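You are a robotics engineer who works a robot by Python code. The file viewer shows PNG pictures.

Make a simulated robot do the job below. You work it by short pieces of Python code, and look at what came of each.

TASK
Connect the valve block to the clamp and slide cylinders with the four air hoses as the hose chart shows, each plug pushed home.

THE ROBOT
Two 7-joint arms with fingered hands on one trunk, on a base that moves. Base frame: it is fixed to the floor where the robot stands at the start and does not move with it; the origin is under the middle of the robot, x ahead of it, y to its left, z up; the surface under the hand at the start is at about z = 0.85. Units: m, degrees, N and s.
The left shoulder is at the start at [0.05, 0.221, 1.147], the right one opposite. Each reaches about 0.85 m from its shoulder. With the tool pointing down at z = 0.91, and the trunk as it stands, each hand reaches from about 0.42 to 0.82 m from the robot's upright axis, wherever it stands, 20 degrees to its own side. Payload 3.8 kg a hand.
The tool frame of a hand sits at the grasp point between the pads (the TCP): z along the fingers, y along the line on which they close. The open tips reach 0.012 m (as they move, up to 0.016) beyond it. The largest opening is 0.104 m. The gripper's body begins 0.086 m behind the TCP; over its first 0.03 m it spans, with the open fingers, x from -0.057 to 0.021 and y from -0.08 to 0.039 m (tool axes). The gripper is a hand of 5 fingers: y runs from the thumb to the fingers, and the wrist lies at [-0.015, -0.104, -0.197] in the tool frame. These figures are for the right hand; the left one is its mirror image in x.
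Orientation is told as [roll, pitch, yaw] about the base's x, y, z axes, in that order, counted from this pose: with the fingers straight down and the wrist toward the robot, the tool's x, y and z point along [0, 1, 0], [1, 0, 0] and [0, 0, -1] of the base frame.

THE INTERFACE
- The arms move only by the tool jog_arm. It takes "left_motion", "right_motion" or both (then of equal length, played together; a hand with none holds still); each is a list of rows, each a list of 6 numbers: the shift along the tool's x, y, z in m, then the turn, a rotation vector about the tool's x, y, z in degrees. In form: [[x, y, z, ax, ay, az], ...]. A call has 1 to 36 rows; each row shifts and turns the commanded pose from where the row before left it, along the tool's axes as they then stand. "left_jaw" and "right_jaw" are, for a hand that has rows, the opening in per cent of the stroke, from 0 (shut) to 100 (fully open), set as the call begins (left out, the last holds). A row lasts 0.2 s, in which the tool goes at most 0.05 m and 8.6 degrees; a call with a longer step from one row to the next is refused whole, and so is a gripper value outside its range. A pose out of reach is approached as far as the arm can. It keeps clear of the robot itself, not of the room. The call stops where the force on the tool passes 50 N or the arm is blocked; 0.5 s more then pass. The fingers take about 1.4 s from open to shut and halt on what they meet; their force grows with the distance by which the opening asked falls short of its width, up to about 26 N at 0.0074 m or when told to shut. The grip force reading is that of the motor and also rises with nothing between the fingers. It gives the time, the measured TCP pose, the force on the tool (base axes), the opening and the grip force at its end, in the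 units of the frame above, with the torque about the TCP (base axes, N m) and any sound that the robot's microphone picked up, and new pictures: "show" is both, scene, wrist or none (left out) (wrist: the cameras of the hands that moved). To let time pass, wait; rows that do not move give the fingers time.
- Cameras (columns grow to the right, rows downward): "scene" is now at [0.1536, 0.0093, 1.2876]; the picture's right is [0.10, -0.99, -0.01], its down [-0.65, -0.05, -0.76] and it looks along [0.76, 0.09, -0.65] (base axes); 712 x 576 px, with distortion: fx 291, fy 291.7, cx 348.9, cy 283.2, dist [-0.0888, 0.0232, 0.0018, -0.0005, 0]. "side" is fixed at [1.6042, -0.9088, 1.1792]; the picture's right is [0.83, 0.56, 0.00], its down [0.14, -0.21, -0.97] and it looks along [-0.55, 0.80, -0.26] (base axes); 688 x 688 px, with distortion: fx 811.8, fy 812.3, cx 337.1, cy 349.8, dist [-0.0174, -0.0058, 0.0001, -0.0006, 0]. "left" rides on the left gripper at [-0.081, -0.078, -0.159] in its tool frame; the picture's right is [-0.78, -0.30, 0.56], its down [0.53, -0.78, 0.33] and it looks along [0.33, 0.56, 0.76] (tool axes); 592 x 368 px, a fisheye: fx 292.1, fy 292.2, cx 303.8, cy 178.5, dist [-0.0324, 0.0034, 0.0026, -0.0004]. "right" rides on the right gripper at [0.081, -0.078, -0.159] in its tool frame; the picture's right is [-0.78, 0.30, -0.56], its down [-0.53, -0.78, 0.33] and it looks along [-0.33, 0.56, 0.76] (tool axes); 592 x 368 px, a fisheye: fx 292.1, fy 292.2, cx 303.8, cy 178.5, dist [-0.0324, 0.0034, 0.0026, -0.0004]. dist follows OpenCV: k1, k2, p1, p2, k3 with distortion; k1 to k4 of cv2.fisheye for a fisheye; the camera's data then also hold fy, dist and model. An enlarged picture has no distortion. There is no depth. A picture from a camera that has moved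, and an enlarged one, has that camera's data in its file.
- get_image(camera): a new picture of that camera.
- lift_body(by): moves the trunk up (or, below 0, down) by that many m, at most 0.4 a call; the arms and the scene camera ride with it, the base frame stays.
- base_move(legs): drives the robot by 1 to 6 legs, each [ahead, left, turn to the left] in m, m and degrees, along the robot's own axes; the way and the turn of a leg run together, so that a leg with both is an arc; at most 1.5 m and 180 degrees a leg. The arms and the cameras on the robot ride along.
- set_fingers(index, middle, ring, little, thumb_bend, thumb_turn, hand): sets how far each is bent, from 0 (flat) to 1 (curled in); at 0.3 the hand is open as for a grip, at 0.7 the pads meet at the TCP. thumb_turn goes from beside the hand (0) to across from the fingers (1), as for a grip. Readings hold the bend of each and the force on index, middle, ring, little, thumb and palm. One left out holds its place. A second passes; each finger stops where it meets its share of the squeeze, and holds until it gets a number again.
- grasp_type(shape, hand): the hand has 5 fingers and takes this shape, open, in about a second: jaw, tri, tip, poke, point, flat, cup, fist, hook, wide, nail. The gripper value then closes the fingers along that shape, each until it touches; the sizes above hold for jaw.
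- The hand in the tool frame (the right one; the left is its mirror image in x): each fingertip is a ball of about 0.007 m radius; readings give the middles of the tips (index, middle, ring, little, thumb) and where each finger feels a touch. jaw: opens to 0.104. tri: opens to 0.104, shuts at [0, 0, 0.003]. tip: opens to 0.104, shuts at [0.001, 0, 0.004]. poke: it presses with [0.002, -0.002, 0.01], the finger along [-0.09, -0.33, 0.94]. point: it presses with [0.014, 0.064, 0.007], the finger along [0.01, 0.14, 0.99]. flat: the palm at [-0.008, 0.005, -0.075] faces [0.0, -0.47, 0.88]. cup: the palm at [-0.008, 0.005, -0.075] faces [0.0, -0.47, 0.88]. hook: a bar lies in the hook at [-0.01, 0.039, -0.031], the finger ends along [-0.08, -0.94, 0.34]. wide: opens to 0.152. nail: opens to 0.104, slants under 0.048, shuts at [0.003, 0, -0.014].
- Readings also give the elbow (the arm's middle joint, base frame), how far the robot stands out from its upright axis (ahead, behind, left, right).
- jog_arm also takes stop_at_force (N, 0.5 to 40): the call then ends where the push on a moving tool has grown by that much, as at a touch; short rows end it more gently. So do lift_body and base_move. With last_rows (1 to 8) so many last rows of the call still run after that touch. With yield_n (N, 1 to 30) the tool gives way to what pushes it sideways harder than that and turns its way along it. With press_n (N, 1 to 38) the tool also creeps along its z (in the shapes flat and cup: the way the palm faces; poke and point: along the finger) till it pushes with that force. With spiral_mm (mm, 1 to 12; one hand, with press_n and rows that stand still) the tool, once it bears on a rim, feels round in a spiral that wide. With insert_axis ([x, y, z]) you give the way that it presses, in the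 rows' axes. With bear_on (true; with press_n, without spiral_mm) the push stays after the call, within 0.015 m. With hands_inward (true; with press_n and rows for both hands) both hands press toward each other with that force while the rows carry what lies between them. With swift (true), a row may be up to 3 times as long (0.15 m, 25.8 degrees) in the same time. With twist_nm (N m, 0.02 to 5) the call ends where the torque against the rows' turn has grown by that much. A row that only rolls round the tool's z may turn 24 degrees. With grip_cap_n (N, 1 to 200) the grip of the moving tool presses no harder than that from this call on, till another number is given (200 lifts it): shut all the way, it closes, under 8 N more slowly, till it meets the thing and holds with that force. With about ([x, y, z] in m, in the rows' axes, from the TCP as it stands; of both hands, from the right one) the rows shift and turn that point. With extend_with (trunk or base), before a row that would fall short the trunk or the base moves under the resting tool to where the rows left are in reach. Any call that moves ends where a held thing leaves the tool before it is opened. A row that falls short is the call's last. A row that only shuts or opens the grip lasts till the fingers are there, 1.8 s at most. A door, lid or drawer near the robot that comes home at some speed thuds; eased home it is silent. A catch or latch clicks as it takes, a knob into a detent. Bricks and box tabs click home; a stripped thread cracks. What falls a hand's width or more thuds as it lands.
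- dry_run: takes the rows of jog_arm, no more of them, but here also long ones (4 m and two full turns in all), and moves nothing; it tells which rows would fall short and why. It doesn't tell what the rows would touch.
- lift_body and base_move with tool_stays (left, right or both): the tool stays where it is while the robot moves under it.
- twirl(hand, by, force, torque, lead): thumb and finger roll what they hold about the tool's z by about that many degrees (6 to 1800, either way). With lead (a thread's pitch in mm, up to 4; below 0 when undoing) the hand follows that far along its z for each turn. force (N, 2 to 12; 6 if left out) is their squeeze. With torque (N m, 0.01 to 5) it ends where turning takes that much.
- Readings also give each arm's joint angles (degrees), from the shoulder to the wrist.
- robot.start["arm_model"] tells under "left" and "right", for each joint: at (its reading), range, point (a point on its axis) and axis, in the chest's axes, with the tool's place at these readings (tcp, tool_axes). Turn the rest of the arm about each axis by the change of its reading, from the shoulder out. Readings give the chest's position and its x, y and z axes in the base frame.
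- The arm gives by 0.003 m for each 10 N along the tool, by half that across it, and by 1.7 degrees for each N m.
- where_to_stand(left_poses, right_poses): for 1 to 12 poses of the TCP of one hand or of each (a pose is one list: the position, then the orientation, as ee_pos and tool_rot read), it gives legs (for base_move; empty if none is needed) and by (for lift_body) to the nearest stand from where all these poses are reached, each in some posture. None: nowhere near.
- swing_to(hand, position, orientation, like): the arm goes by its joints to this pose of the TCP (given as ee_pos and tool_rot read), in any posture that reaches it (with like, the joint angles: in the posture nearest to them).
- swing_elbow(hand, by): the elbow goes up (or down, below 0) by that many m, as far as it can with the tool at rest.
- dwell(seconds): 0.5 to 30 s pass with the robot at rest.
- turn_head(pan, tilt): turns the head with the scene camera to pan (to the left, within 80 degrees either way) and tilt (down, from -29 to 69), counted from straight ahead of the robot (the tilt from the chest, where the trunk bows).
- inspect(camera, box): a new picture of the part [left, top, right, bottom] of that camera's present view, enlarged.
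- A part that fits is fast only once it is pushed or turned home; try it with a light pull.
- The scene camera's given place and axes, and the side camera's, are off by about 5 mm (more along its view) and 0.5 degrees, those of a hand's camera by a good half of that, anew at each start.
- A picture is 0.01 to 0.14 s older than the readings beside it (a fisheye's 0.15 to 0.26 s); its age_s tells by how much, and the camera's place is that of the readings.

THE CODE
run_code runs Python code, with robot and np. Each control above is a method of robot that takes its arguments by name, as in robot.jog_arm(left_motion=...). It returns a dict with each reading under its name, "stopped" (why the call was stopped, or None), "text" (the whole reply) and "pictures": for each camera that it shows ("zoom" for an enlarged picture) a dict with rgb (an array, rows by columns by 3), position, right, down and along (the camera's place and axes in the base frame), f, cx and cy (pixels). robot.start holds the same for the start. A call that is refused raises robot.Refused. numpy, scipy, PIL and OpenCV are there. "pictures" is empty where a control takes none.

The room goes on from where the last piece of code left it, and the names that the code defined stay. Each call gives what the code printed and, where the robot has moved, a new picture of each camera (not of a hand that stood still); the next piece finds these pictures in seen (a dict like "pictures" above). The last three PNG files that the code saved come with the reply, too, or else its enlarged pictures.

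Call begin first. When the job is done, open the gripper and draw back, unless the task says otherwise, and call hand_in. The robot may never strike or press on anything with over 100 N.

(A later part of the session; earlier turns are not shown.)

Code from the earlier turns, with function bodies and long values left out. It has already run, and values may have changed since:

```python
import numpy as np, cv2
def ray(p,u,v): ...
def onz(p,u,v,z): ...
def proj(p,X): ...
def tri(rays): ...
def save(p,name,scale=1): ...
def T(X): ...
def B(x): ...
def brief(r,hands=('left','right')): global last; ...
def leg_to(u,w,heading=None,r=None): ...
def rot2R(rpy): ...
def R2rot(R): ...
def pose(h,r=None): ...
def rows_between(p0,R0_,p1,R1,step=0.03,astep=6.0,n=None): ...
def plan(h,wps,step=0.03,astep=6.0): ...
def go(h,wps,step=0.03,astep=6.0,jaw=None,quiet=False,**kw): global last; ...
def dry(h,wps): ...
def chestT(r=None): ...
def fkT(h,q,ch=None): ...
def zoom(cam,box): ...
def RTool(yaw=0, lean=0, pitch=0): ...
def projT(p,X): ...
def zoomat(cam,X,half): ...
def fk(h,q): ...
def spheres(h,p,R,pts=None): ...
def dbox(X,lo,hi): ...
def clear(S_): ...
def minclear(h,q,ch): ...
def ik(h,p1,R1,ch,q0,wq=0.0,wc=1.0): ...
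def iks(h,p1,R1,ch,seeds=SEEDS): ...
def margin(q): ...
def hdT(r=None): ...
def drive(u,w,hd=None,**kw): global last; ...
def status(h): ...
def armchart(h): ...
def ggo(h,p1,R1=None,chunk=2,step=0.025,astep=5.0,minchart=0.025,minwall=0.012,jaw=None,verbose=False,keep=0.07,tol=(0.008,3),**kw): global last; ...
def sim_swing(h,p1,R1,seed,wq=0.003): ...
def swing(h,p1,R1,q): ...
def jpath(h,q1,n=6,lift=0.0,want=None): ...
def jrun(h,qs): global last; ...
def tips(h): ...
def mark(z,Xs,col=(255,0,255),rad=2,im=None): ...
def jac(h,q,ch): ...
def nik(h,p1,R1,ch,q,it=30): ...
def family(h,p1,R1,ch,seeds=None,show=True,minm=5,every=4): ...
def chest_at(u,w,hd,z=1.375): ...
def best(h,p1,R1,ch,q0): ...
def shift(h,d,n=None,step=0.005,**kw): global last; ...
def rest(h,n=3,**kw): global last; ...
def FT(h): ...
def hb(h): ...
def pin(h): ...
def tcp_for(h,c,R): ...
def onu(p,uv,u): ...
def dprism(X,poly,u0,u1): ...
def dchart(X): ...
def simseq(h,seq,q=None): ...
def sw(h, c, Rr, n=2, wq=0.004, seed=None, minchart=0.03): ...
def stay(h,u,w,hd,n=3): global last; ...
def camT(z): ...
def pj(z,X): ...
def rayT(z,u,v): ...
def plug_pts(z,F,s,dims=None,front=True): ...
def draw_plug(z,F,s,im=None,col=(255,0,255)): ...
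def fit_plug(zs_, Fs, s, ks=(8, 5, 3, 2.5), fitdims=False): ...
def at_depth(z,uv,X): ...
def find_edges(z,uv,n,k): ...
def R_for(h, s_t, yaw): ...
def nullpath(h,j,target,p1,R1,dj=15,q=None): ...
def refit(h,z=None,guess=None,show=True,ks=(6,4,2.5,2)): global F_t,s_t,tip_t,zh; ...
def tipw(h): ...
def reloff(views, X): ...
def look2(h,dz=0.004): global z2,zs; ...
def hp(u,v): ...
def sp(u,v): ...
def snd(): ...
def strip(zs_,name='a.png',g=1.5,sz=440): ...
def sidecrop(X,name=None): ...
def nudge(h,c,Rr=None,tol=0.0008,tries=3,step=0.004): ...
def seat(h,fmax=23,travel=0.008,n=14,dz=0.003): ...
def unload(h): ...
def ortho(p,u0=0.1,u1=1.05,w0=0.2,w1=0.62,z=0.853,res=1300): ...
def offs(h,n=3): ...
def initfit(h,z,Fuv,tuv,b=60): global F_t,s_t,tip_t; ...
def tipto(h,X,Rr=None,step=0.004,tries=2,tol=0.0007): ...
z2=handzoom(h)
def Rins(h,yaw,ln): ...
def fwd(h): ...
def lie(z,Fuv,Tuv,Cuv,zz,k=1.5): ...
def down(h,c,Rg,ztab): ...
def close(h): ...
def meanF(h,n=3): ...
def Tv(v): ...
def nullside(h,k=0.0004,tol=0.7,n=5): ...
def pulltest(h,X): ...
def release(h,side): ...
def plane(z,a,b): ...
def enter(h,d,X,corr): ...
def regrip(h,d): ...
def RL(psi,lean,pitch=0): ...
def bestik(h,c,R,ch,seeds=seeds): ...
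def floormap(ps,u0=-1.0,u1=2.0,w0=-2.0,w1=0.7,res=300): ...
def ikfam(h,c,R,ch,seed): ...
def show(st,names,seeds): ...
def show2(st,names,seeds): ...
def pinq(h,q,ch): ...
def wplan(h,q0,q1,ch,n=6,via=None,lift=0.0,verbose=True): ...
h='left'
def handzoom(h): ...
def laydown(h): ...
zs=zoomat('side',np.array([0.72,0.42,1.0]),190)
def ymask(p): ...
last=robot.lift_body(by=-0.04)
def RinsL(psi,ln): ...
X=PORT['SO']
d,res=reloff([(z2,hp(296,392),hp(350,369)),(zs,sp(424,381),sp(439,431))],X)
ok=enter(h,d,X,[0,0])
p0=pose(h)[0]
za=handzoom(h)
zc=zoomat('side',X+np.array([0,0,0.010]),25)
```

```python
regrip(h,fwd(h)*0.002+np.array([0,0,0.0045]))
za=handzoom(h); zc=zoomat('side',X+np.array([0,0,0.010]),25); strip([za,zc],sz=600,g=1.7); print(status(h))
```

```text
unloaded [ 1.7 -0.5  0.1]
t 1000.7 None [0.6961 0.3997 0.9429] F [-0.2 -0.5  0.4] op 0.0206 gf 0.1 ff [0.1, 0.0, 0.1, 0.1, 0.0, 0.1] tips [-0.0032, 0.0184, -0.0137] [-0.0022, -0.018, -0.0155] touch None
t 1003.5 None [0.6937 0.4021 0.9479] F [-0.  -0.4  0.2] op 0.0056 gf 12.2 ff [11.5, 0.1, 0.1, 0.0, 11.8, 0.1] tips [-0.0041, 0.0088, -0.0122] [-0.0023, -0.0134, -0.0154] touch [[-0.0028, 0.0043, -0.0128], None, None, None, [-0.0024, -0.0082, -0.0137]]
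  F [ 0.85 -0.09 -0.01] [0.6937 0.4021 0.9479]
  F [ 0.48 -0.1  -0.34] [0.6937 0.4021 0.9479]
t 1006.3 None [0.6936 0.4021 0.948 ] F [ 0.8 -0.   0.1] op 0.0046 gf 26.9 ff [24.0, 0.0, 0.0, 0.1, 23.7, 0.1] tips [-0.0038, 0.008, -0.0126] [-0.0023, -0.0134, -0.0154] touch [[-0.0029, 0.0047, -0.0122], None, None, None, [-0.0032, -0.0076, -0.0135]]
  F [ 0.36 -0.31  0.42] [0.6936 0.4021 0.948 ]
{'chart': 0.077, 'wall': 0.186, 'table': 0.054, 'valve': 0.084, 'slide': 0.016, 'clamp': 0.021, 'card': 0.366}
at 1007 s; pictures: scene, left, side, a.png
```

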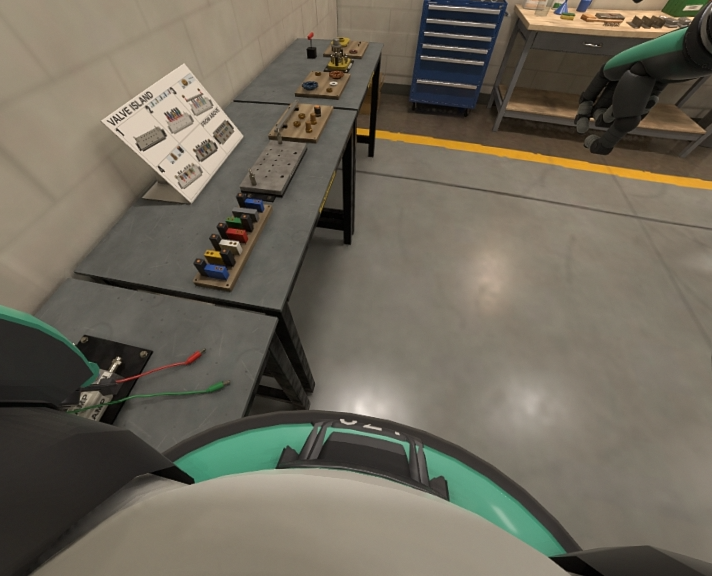

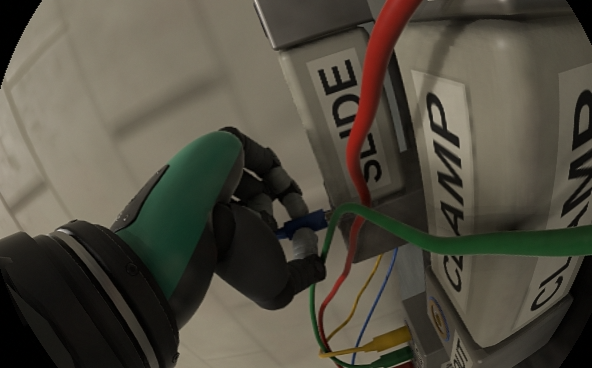

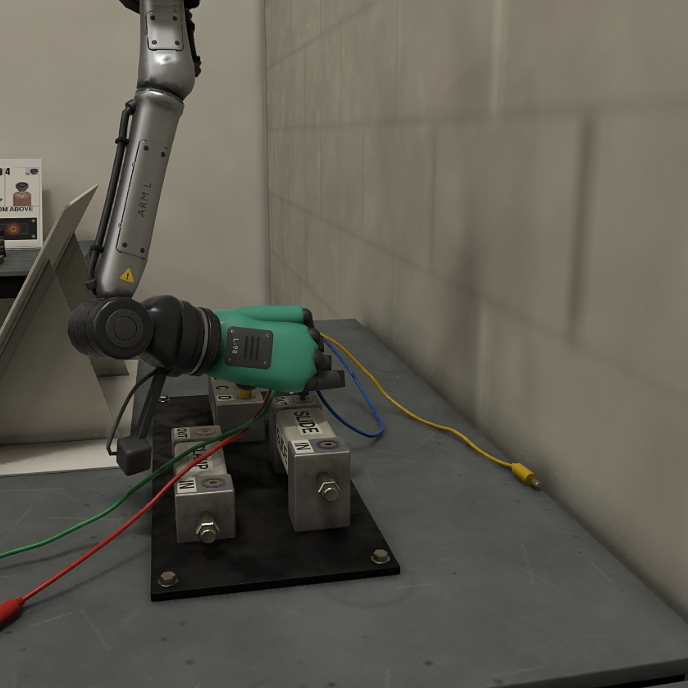

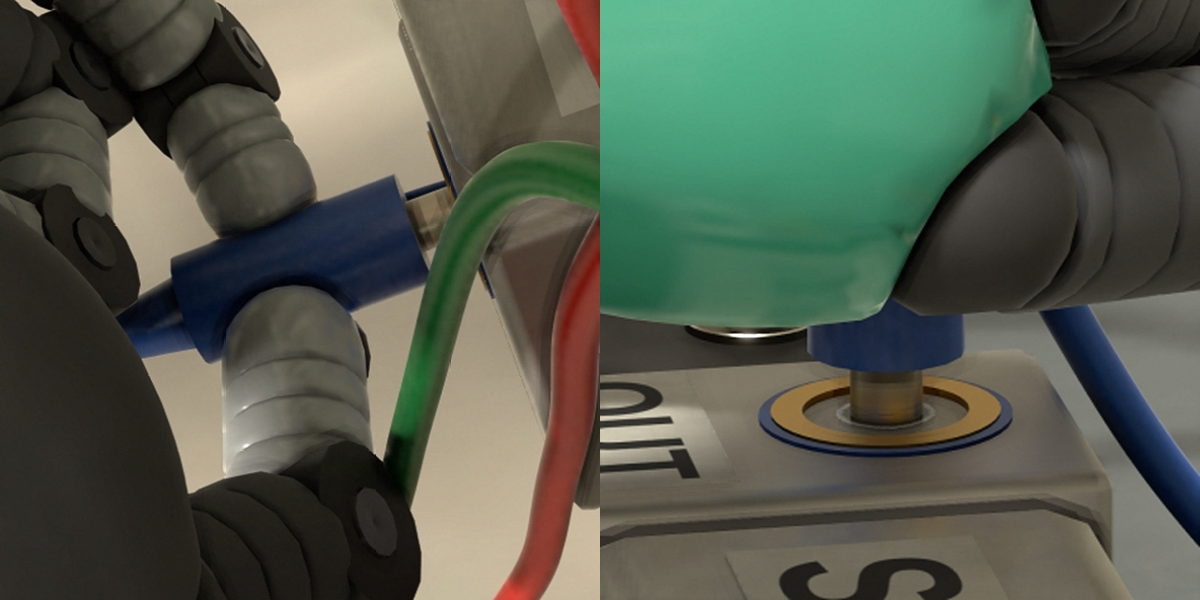

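```python
seat(h,fmax=21,travel=0.0135)
za=handzoom(h); zc=zoomat('side',X+np.array([0,0,0.010]),25); strip([za,zc],sz=600,g=1.7); print(status(h)); hb(h); print([k for k in last if 'sound' in k], last.get('sound'))
```

```text
[ 0.1 -0.1 -0.5] F [0.6 0.3 4.8] tips x -0.0038 -0.0023 op 0.0046
   [-0.  -0.7 -2.3] F [ 1.   1.4 11.6] tips x -0.0038 -0.0001 op 0.0046
   [ 0.5 -1.1 -4.2] F [-0.2  2.1 12.6] tips x -0.0038 -0.0001 op 0.0045
   [ 0.3 -0.6 -6.4] F [ 0.5 -1.6 11. ] tips x -0.0038 -0.0001 op 0.0045
   [ 1.  -0.3 -9. ] F [-0.2 -1.6 17.4] tips x -0.0038 0.0002 op 0.0045
   [  1.   -0.8 -10.1] F [-0.3  0.9 21.7] tips x -0.0038 0.0011 op 0.0047
{'chart': 0.077, 'wall': 0.187, 'table': 0.043, 'valve': 0.079, 'slide': 0.007, 'clamp': 0.015, 'card': 0.365}
t 1013.7 None [0.6946 0.4013 0.9379] F [-0.3  0.9 21.7] op 0.0047 gf 26.1 ff [28.1, 0.0, 0.0, 0.0, 26.9, 0.1] tips [-0.0038, 0.008, -0.0126] [0.0011, -0.012, -0.0164] touch [[-0.004, 0.0038, -0.0117], None, None, None, [-0.0001, -0.0069, -0.014]]
[] None
at 1014 s; pictures: scene, left, side, a.png
```

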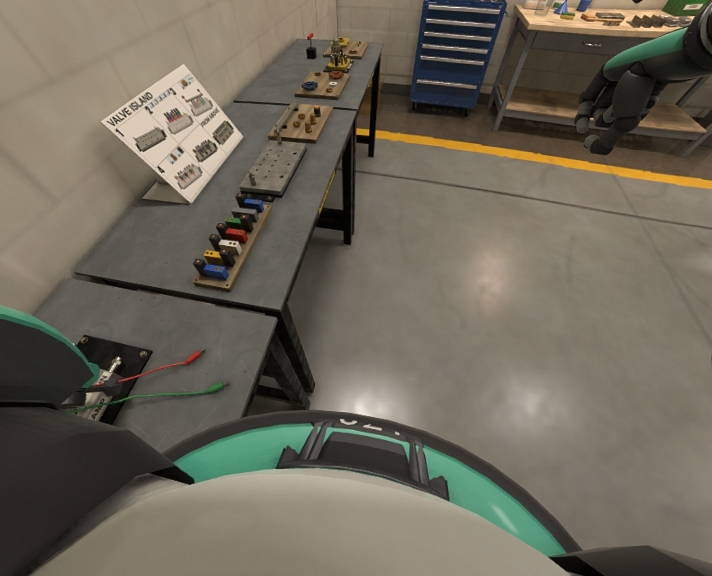

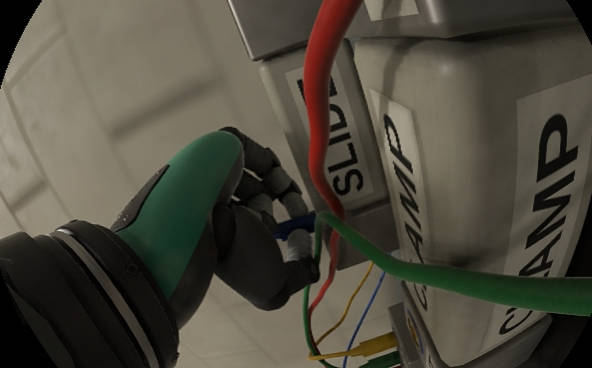

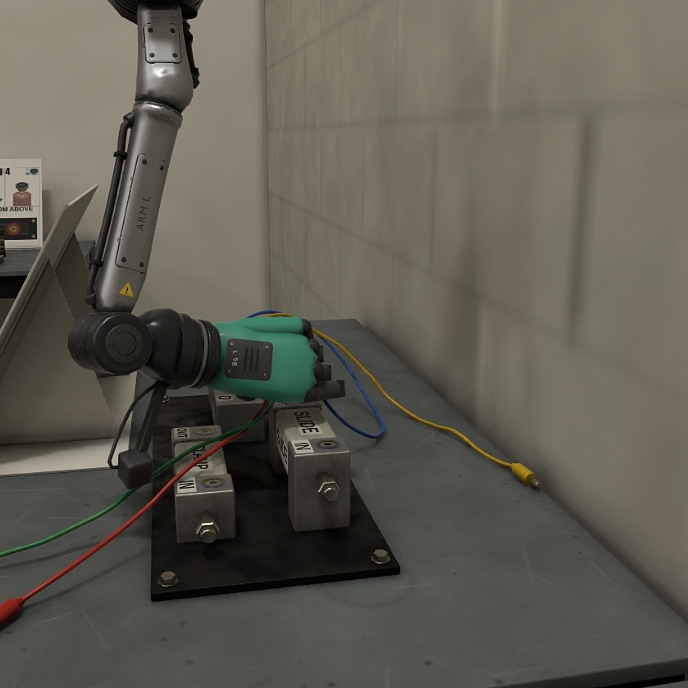

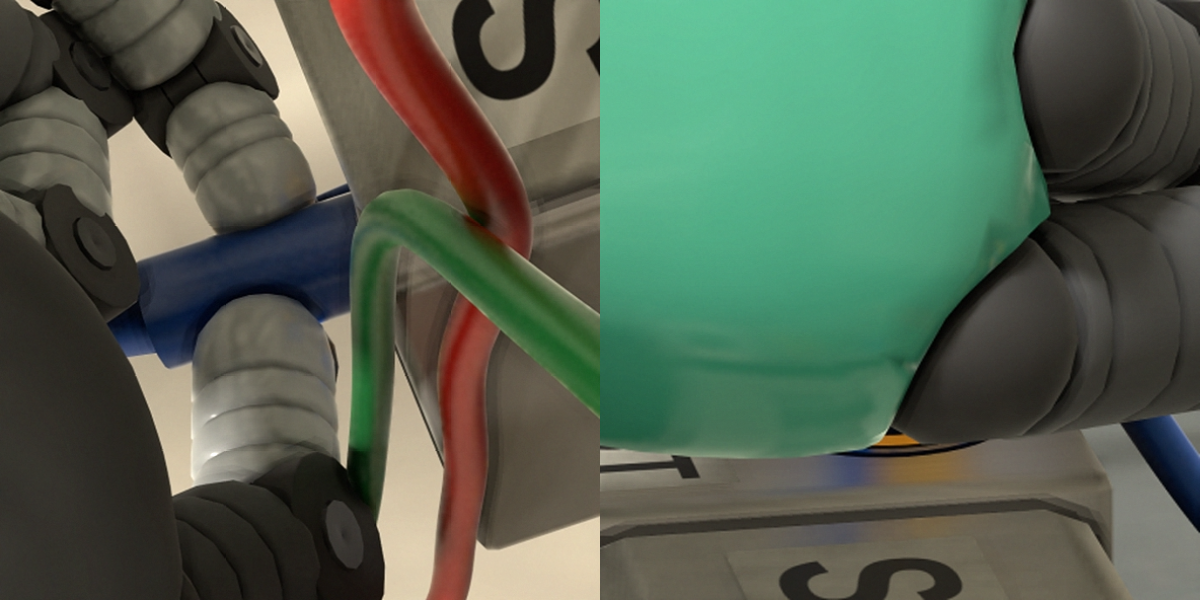

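```python
unload(h); release(h,+0.5)
shift(h,-fwd(h)*0.015+np.array([0,0,0.025]),n=4,stop_at_force=5); hb(h)
za=zoomat(h,X+[0,0,0.015],60); zc=zoomat('side',X+np.array([0,0,0.012]),25); strip([za,zc],sz=600,g=1.7); print(status(h))
```

```text
unloaded [-1.  -2.1 -0.6]
t 1017.0 None [0.6938 0.4014 0.9419] F [-0.6  0.1  0.2] op 0.021 gf 0.1 ff [0.0, 0.0, 0.0, 0.0, 0.0, 0.0] tips [-0.0029, 0.0175, -0.0141] [-0.0009, -0.0176, -0.0146] touch None
t 1017.8 None [0.7    0.4003 0.9458] F [ 0.7  0.1 -0.4] op 0.021 gf 0.0 ff [0.1, 0.0, 0.1, 0.1, 0.0, 0.1] tips [-0.0029, 0.0175, -0.0141] [-0.0009, -0.0176, -0.0146] touch None
t 1019.1 None [0.7085 0.3959 0.966 ] F [ 0.3  0.4 -1.1] op 0.021 gf 0.1 ff [0.0, 0.1, 0.1, 0.0, 0.1, 0.1] tips [-0.0029, 0.0175, -0.0141] [-0.0009, -0.0176, -0.0146] touch None
{'chart': 0.086, 'wall': 0.192, 'table': 0.073, 'valve': 0.107, 'slide': 0.035, 'clamp': 0.039, 'card': 0.353}
t 1020.6 None [0.7232 0.3884 0.9917] F [-0.5 -0.2  0.6] op 0.021 gf 0.0 ff [0.1, 0.1, 0.1, 0.0, 0.0, 0.0] tips [-0.0029, 0.0175, -0.0141] [-0.0009, -0.0176, -0.0146] touch None
{'chart': 0.097, 'wall': 0.2, 'table': 0.099, 'valve': 0.135, 'slide': 0.06, 'clamp': 0.065, 'card': 0.341}
at 1021 s; pictures: scene, left, side, a.png
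```

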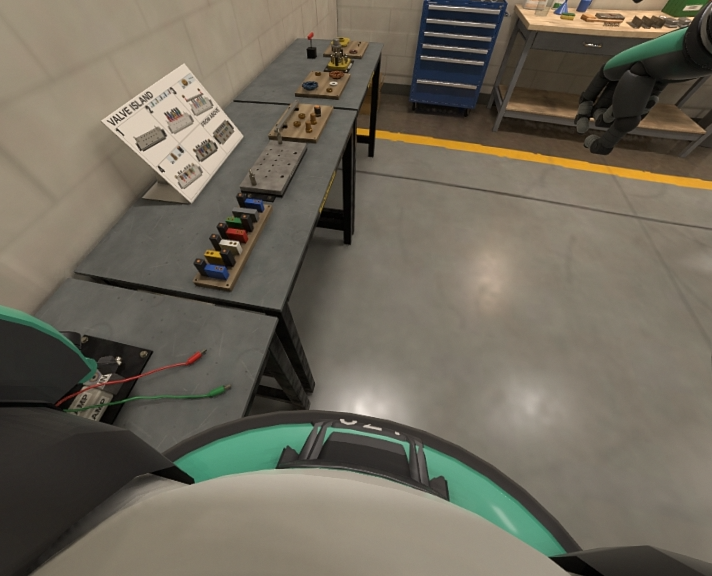

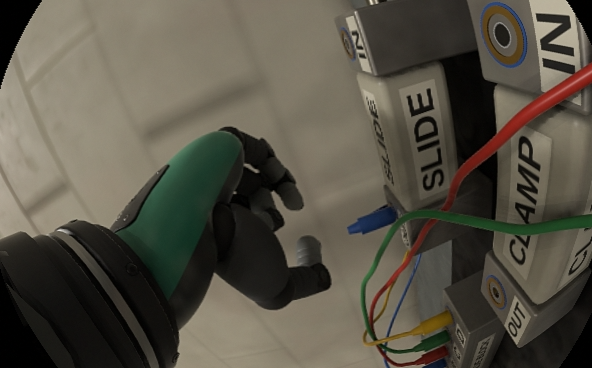

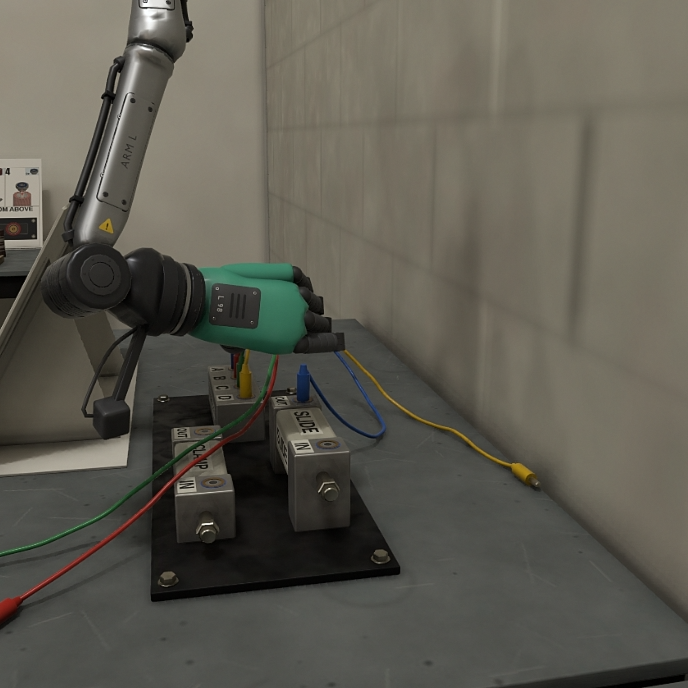

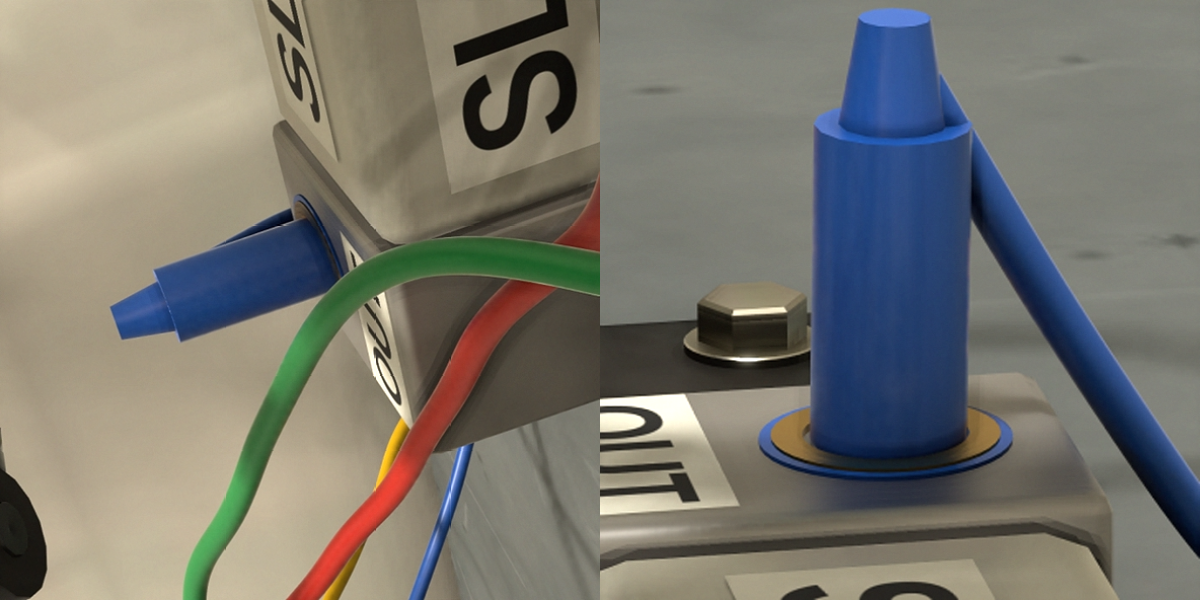

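```python
sw(h,(0.78,0.39,1.05),RL(30,62),n=1)
ch=chestT(); q0=np.array(last['left_joint angles'],float); print(q0)
q1=ikfam(h,(0.78,0.49,1.02),RL(0,-26),ch,[3,110,-100,100,125,35,64]); print(q1)
qs=wplan(h,q0,q1[0],ch,n=6,lift=0.01)
```

```text
t 1021.9 None [23.3, 114.0, -76.3, 125.1, 33.2, -92.5, 80.9] dq 0 0.154 0.191
t 1021.9 stopped None
  left T [0.7675 0.3967 1.0464] rot [62.0, -0.1, 16.7] F [0.3, 0.3, 0.7] op 0.021 gf 0.0 q [23.3, 114.0, -76.3, 125.1, 33.2, -92.5, 80.9] elbT [0.674  0.2622 1.4214]
  base T [ 0.6931 -0.242 ] -43.1 chest [ 0.6664 -0.24    1.3314] trunk [-0.402, 0.054]
[ 23.3 114.  -76.3 125.1  33.2 -92.5  80.9]
(array([  0.7367, 124.2269, -93.1725, 102.9553, 126.1664,  29.8091,
        66.1535]), {'chart': 0.163, 'wall': 0.072, 'table': 0.167, 'valve': 0.199, 'slide': 0.109, 'clamp': 0.186, 'card': 0.398})
    [ 23. 123. -74. 121.  49. -72.  78.] [0.78  0.407 1.05 ] z [-0.71  0.23 -0.67] y [ 0.4   0.91 -0.11] {'chart': 0.186, 'wall': 0.16, 'slide': 0.122, 'valve': 0.214, 'table': 0.195}
    [ 20. 129. -74. 115.  64. -52.  76.] [0.78  0.424 1.048] z [-0.56  0.03 -0.83] y [ 0.31  0.93 -0.18] {'chart': 0.209, 'wall': 0.135, 'slide': 0.128, 'valve': 0.218, 'table': 0.197}
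    [ 16. 132. -79. 109.  80. -31.  74.] [0.78  0.44  1.044] z [-0.33 -0.12 -0.94] y [ 0.25  0.95 -0.21] {'chart': 0.217, 'wall': 0.111, 'slide': 0.135, 'valve': 0.218, 'table': 0.198}
    [ 10. 133. -84. 106.  95. -11.  71.] [0.78  0.457 1.039] z [-0.06 -0.17 -0.98] y [ 0.18  0.97 -0.18] {'chart': 0.212, 'wall': 0.095, 'slide': 0.13, 'valve': 0.215, 'table': 0.196}
    [  5. 130. -90. 104. 111.   9.  69.] [0.78  0.473 1.03 ] z [ 0.2  -0.13 -0.97] y [ 0.11  0.99 -0.11] {'chart': 0.193, 'wall': 0.081, 'slide': 0.121, 'valve': 0.21, 'table': 0.185}
    [  1. 124. -93. 103. 126.  30.  66.] [0.78 0.49 1.02] z [ 0.44  0.   -0.9 ] y [-0.  1. -0.] {'chart': 0.163, 'wall': 0.072, 'slide': 0.109, 'valve': 0.199, 'table': 0.167}
at 1022 s; pictures: scene, left, side
```

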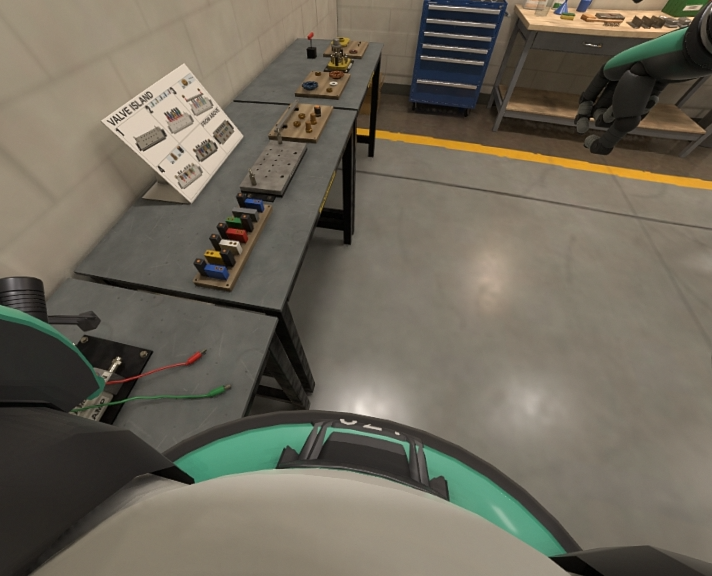

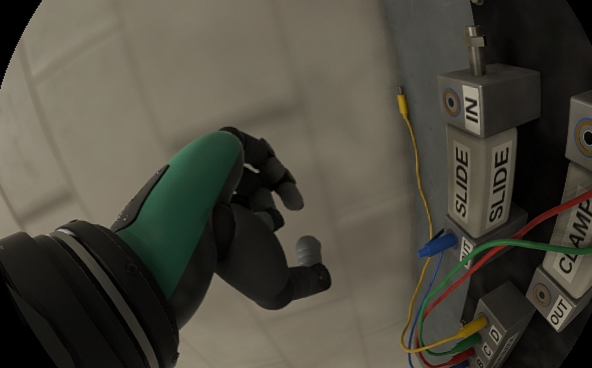

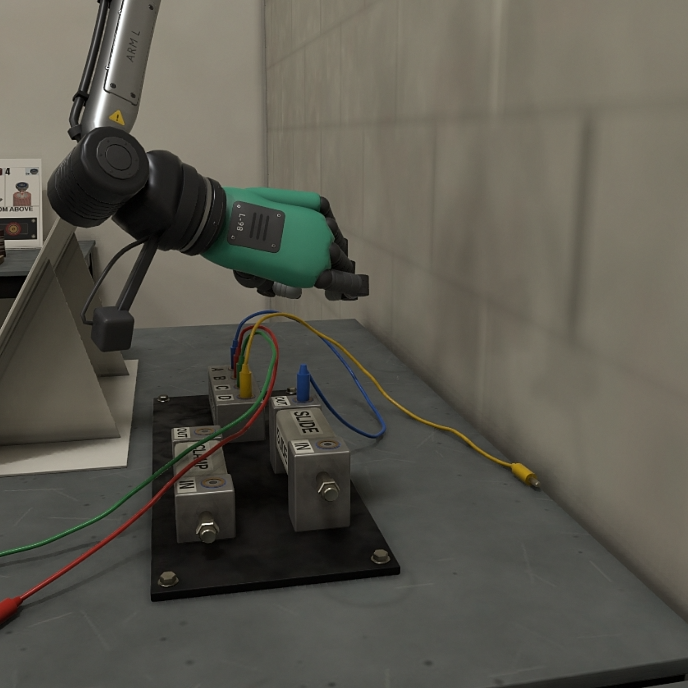

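```python
jrun(h,qs)
z=zoomat(h,np.array([0.77,0.57,0.855]),80); save(z,'a.png',1.5)
save(ortho(z,0.68,0.88,0.50,0.64,0.8555,5000),'b.png')
zs_=zoom('side',[450,420,590,530]); save(zs_,'c.png',1.2)
```

```text
t 1022.9 None [22.3, 122.9, -73.6, 121.1, 48.5, -72.0, 78.7] dq 0 0.186 0.16
  t 1024.0 None [20.2, 128.8, -74.8, 114.8, 64.2, -51.5, 75.6] dq 0 0.208 0.135
  t 1025.0 None [16.1, 132.0, -78.9, 108.9, 80.3, -31.5, 72.7] dq 1 0.219 0.111
  t 1026.1 None [11.6, 132.6, -84.7, 105.2, 96.3, -11.5, 69.3] dq 2 0.211 0.096
  t 1027.2 None [4.5, 129.7, -89.5, 103.6, 110.3, 10.1, 69.5] dq 1 0.193 0.081
  t 1028.4 None [1.8, 124.6, -93.7, 103.3, 126.1, 29.5, 65.8] dq 1 0.163 0.073
t 1028.4 stopped None
  left T [0.7841 0.4888 1.008 ] rot [-26.1, 0.0, 46.7] F [0.6, -0.6, -0.1] op 0.021 gf 0.1 q [1.8, 124.6, -93.7, 103.3, 126.1, 29.5, 65.8] elbT [0.696  0.2367 1.4745]
  base T [ 0.6931 -0.242 ] -43.1 chest [ 0.6666 -0.2404  1.3313] trunk [-0.402, 0.054]
at 1028 s; pictures: scene, left, side, a.png, b.png, c.png
```

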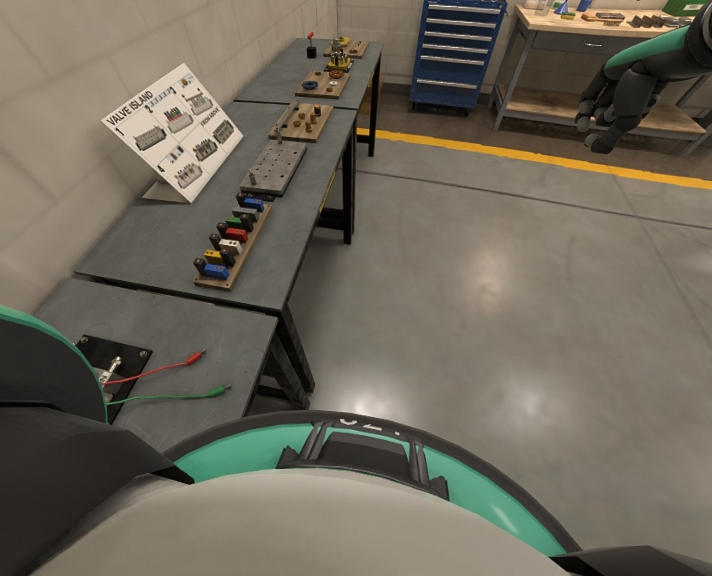

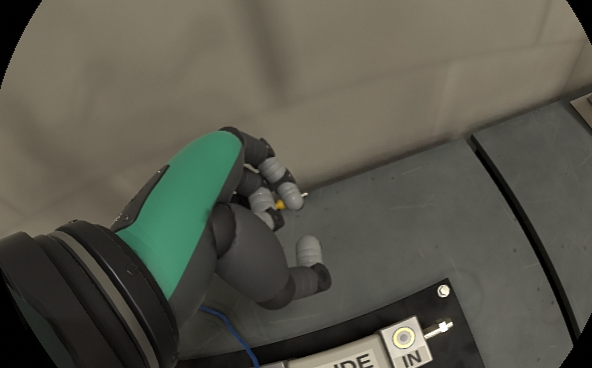

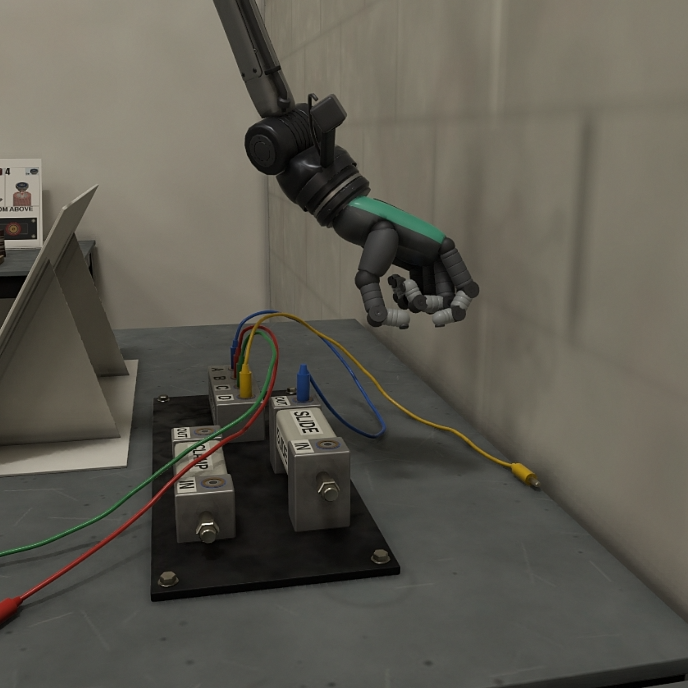

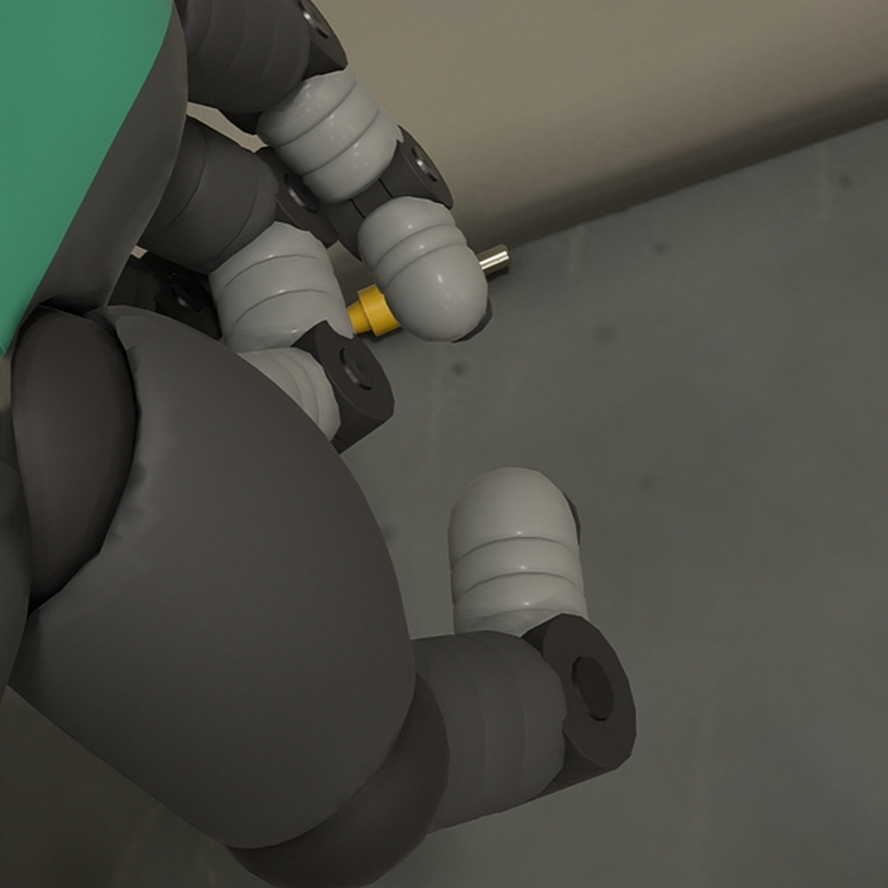

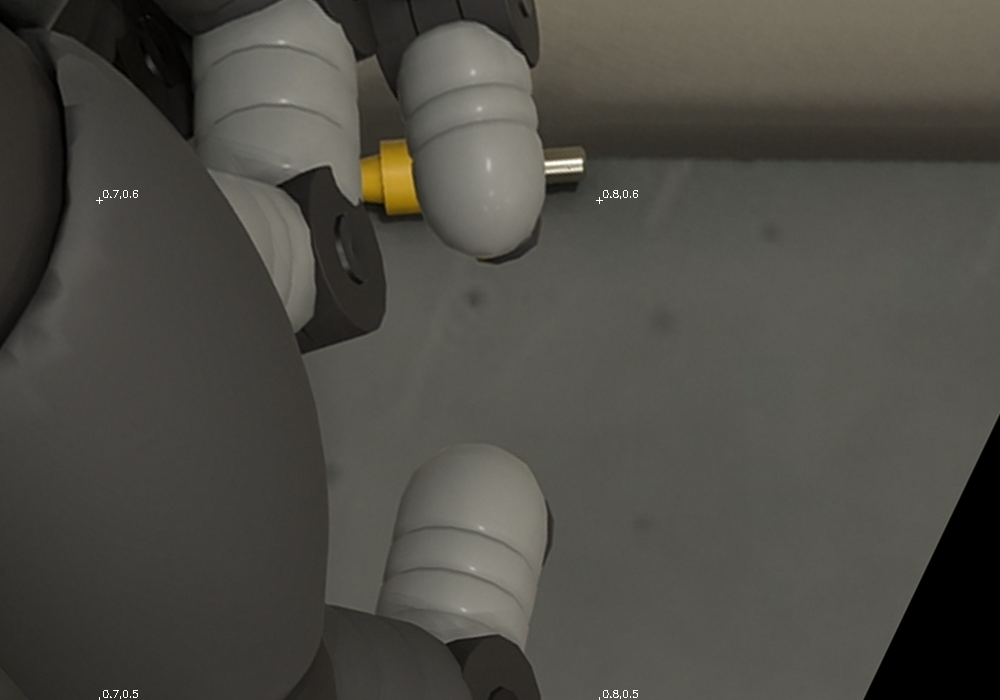

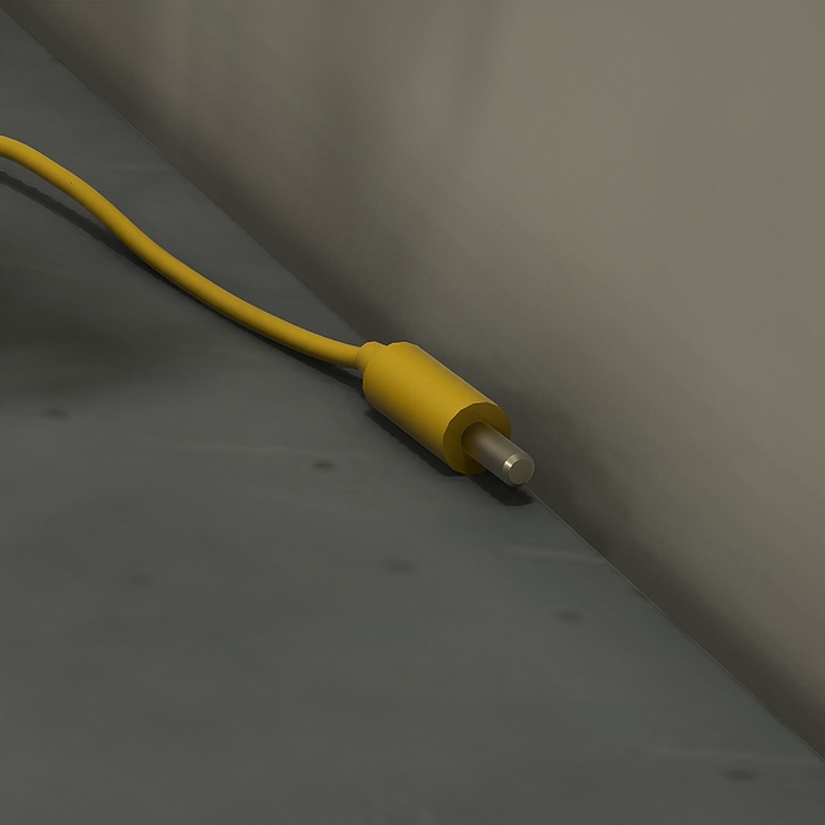

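```python
for uv in [(0,143),(80,190),(140,245),(220,300),(300,342),(360,357),(478,437),(518,469)]:
    print(uv,T(onz(zs_,uv[0]/1.2,uv[1]/1.2,0.8515)).round(4))
print('edge',[T(onz(zs_,a/1.2,b/1.2,0.849)).round(4) for a,b in [(100,92),(300,280),(700,650)]])
last=robot.grasp_type(shape='tip',hand=h); print(last['left_fingertips'],last['left_opening'])
sw(h,(0.67,0.52,0.96),RL(0,-20),n=2); print(last['left_fingertips'])
z=zoom(h,[230,110,410,290]); save(z,'a.png',1.5)
save(ortho(z,0.62,0.82,0.48,0.64,0.8515,5000),'b.png')
```

```text
(0, 143) [0.6291 0.5776 0.8515]
(80, 190) [0.6565 0.5838 0.8515]
(140, 245) [0.6855 0.5845 0.8515]
(220, 300) [0.7136 0.5886 0.8515]
(300, 342) [0.7346 0.5949 0.8515]
(360, 357) [0.7431 0.6024 0.8515]
(478, 437) [0.7789 0.6077 0.8515]
(518, 469) [0.7922 0.6085 0.8515]
edge [array([0.5992, 0.61  , 0.849 ]), array([0.702 , 0.6091, 0.849 ]), array([0.8543, 0.6087, 0.849 ])]
[[0.0, 0.056, 0.0038], [0.0083, -0.0039, -0.0466], [0.0257, -0.0072, -0.0546], [0.0373, -0.0091, -0.0629], [-0.0019, -0.058, 0.0024]] 0.0977
  t 1030.3 None [3.0, 117.6, -101.9, 95.3, 119.0, 32.7, 71.5] dq 1 0.167 0.057
  t 1031.3 None [2.7, 109.1, -110.0, 85.8, 115.0, 37.4, 78.0] dq 3 0.165 0.043
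t 1031.3 stopped None
  left T [0.6725 0.5183 0.9449] rot [-20.5, 0.2, 46.3] F [0.6, 0.5, 1.0] op 0.0969 gf 0.1 q [2.7, 109.1, -110.0, 85.8, 115.0, 37.4, 78.0] elbT [0.6919 0.2641 1.4003]
  base T [ 0.693  -0.2419] -43.1 chest [ 0.6665 -0.2408  1.3312] trunk [-0.402, 0.054]
[[-0.0001, 0.0569, 0.0029], [0.0083, -0.0039, -0.0466], [0.0257, -0.0072, -0.0546], [0.0373, -0.0091, -0.0629], [0.0007, -0.0606, 0.0009]]
at 1031 s; pictures: scene, left, side, a.png, b.png
```

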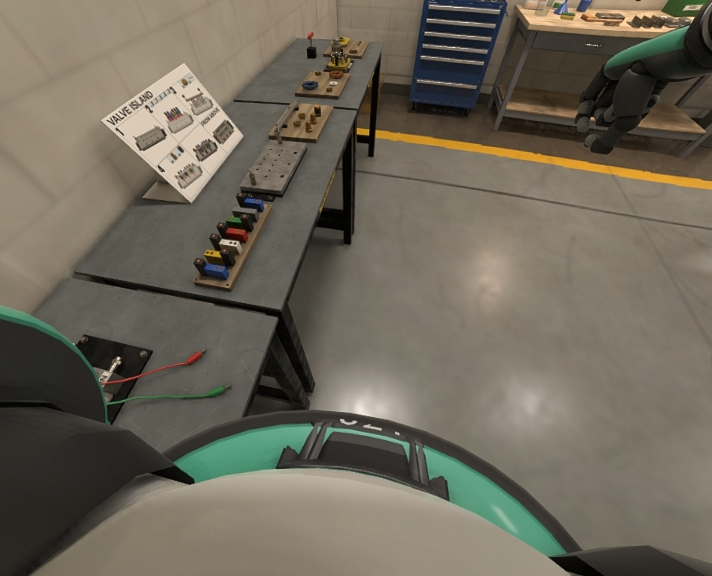

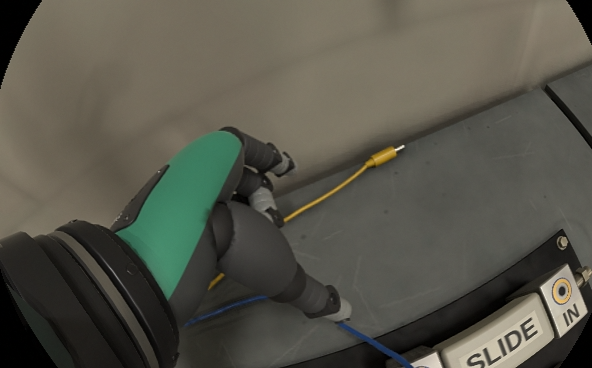

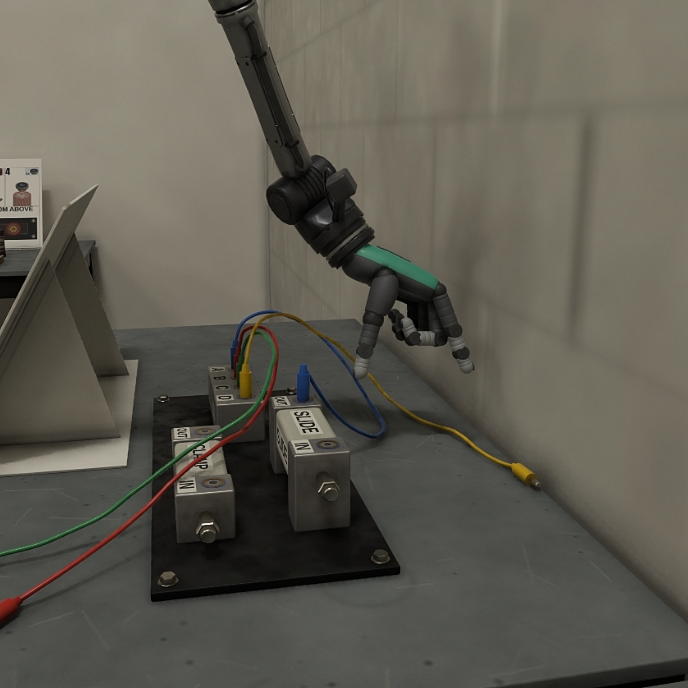

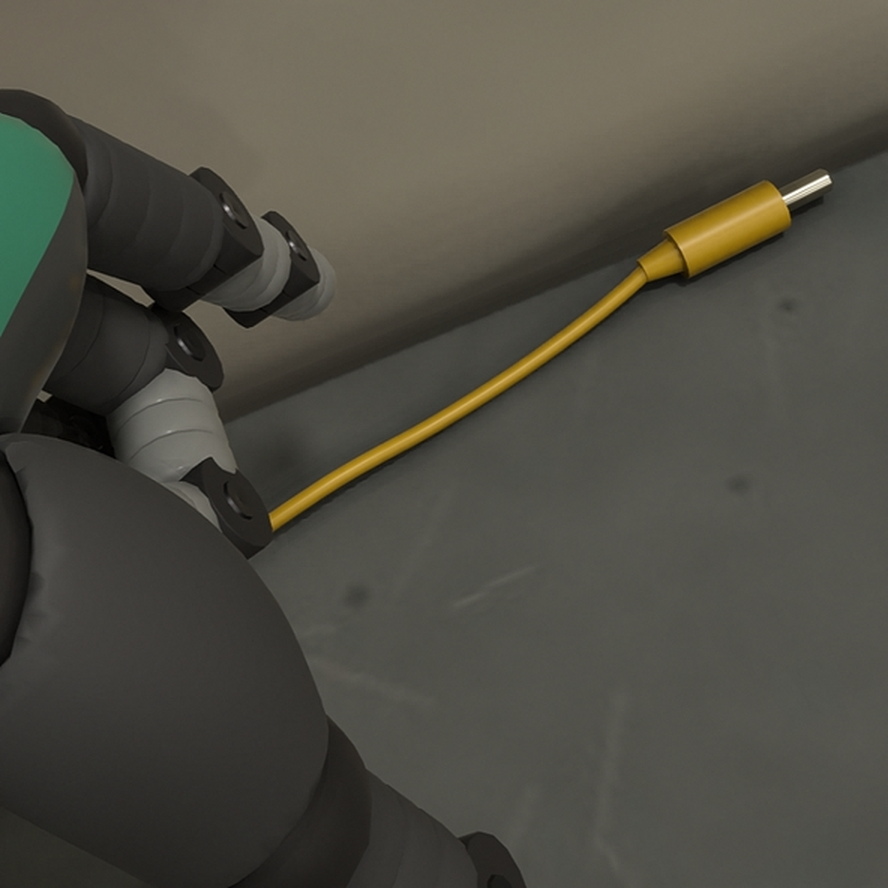

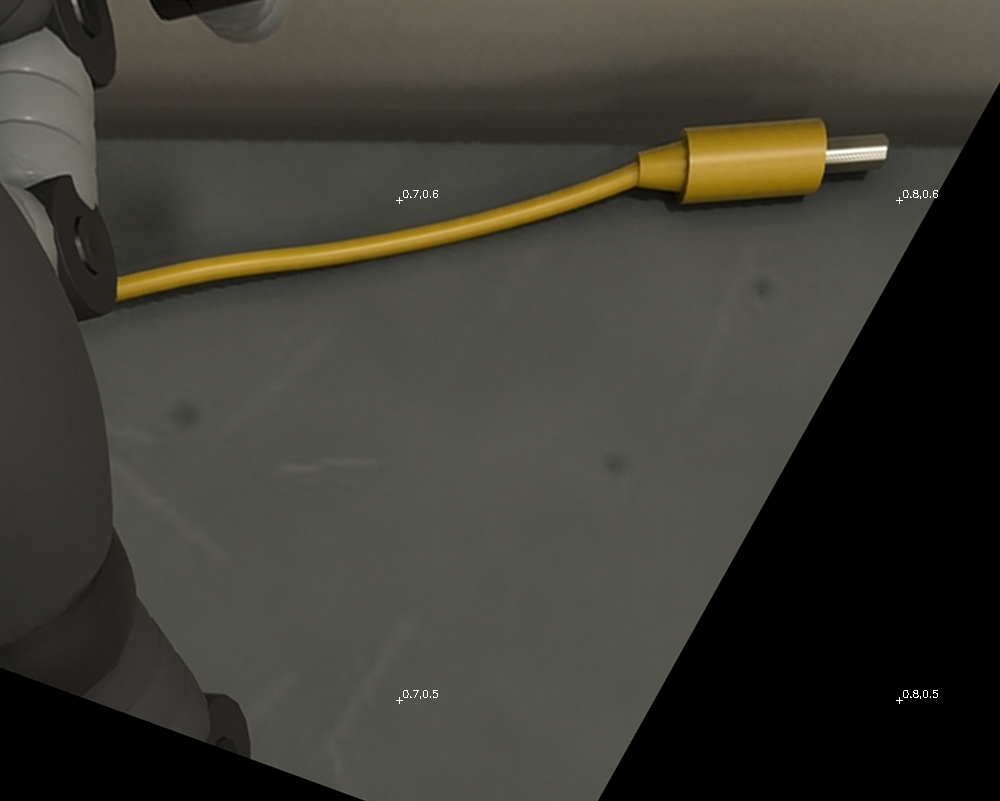

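```python
last=robot.set_fingers(thumb_bend=0.8,hand=h); print(last['left_fingertips'])
def ftip(h,i=0): p,R=pose(h); return p+R@np.array(last[h+'_fingertips'][i])
def fto(h,X,Rr=None,step=0.008,**kw):
    global last
    p,R=pose(h); R1=R if Rr is None else Rr; tg=np.array(X)-R1@np.array(last[h+'_fingertips'][0])
    rows=rows_between(p,R,tg,R1,step,2.0); last=robot.jog_arm(**{h+'_motion':rows},**kw); print('  ',last['stopped'],ftip(h).round(4),ftip(h,4).round(3),FT(h).round(1),last[h+'_finger forces'],last[h+'_joint angles'])
fto(h,(0.678,0.590,0.885),RL(0,-20),step=0.012)
z=zoom(h,[240,110,400,270]); zs_=zoom('side',[420,380,560,520]); strip([z,zs_],sz=650)
```

```text
[[-0.0001, 0.0569, 0.0029], [0.0083, -0.0039, -0.0466], [0.0257, -0.0072, -0.0546], [0.0373, -0.0091, -0.0629], [-0.0096, 0.0084, -0.0052]]
   None [0.6789 0.5931 0.8854] [0.683 0.548 0.897] [ 0.4  0.5 -0.3] [0.0, 0.0, 0.1, 0.1, 0.0, 0.0] [3.2, 97.7, -110.7, 73.9, 118.6, 36.2, 78.2]
at 1036 s; pictures: scene, left, side, a.png
```

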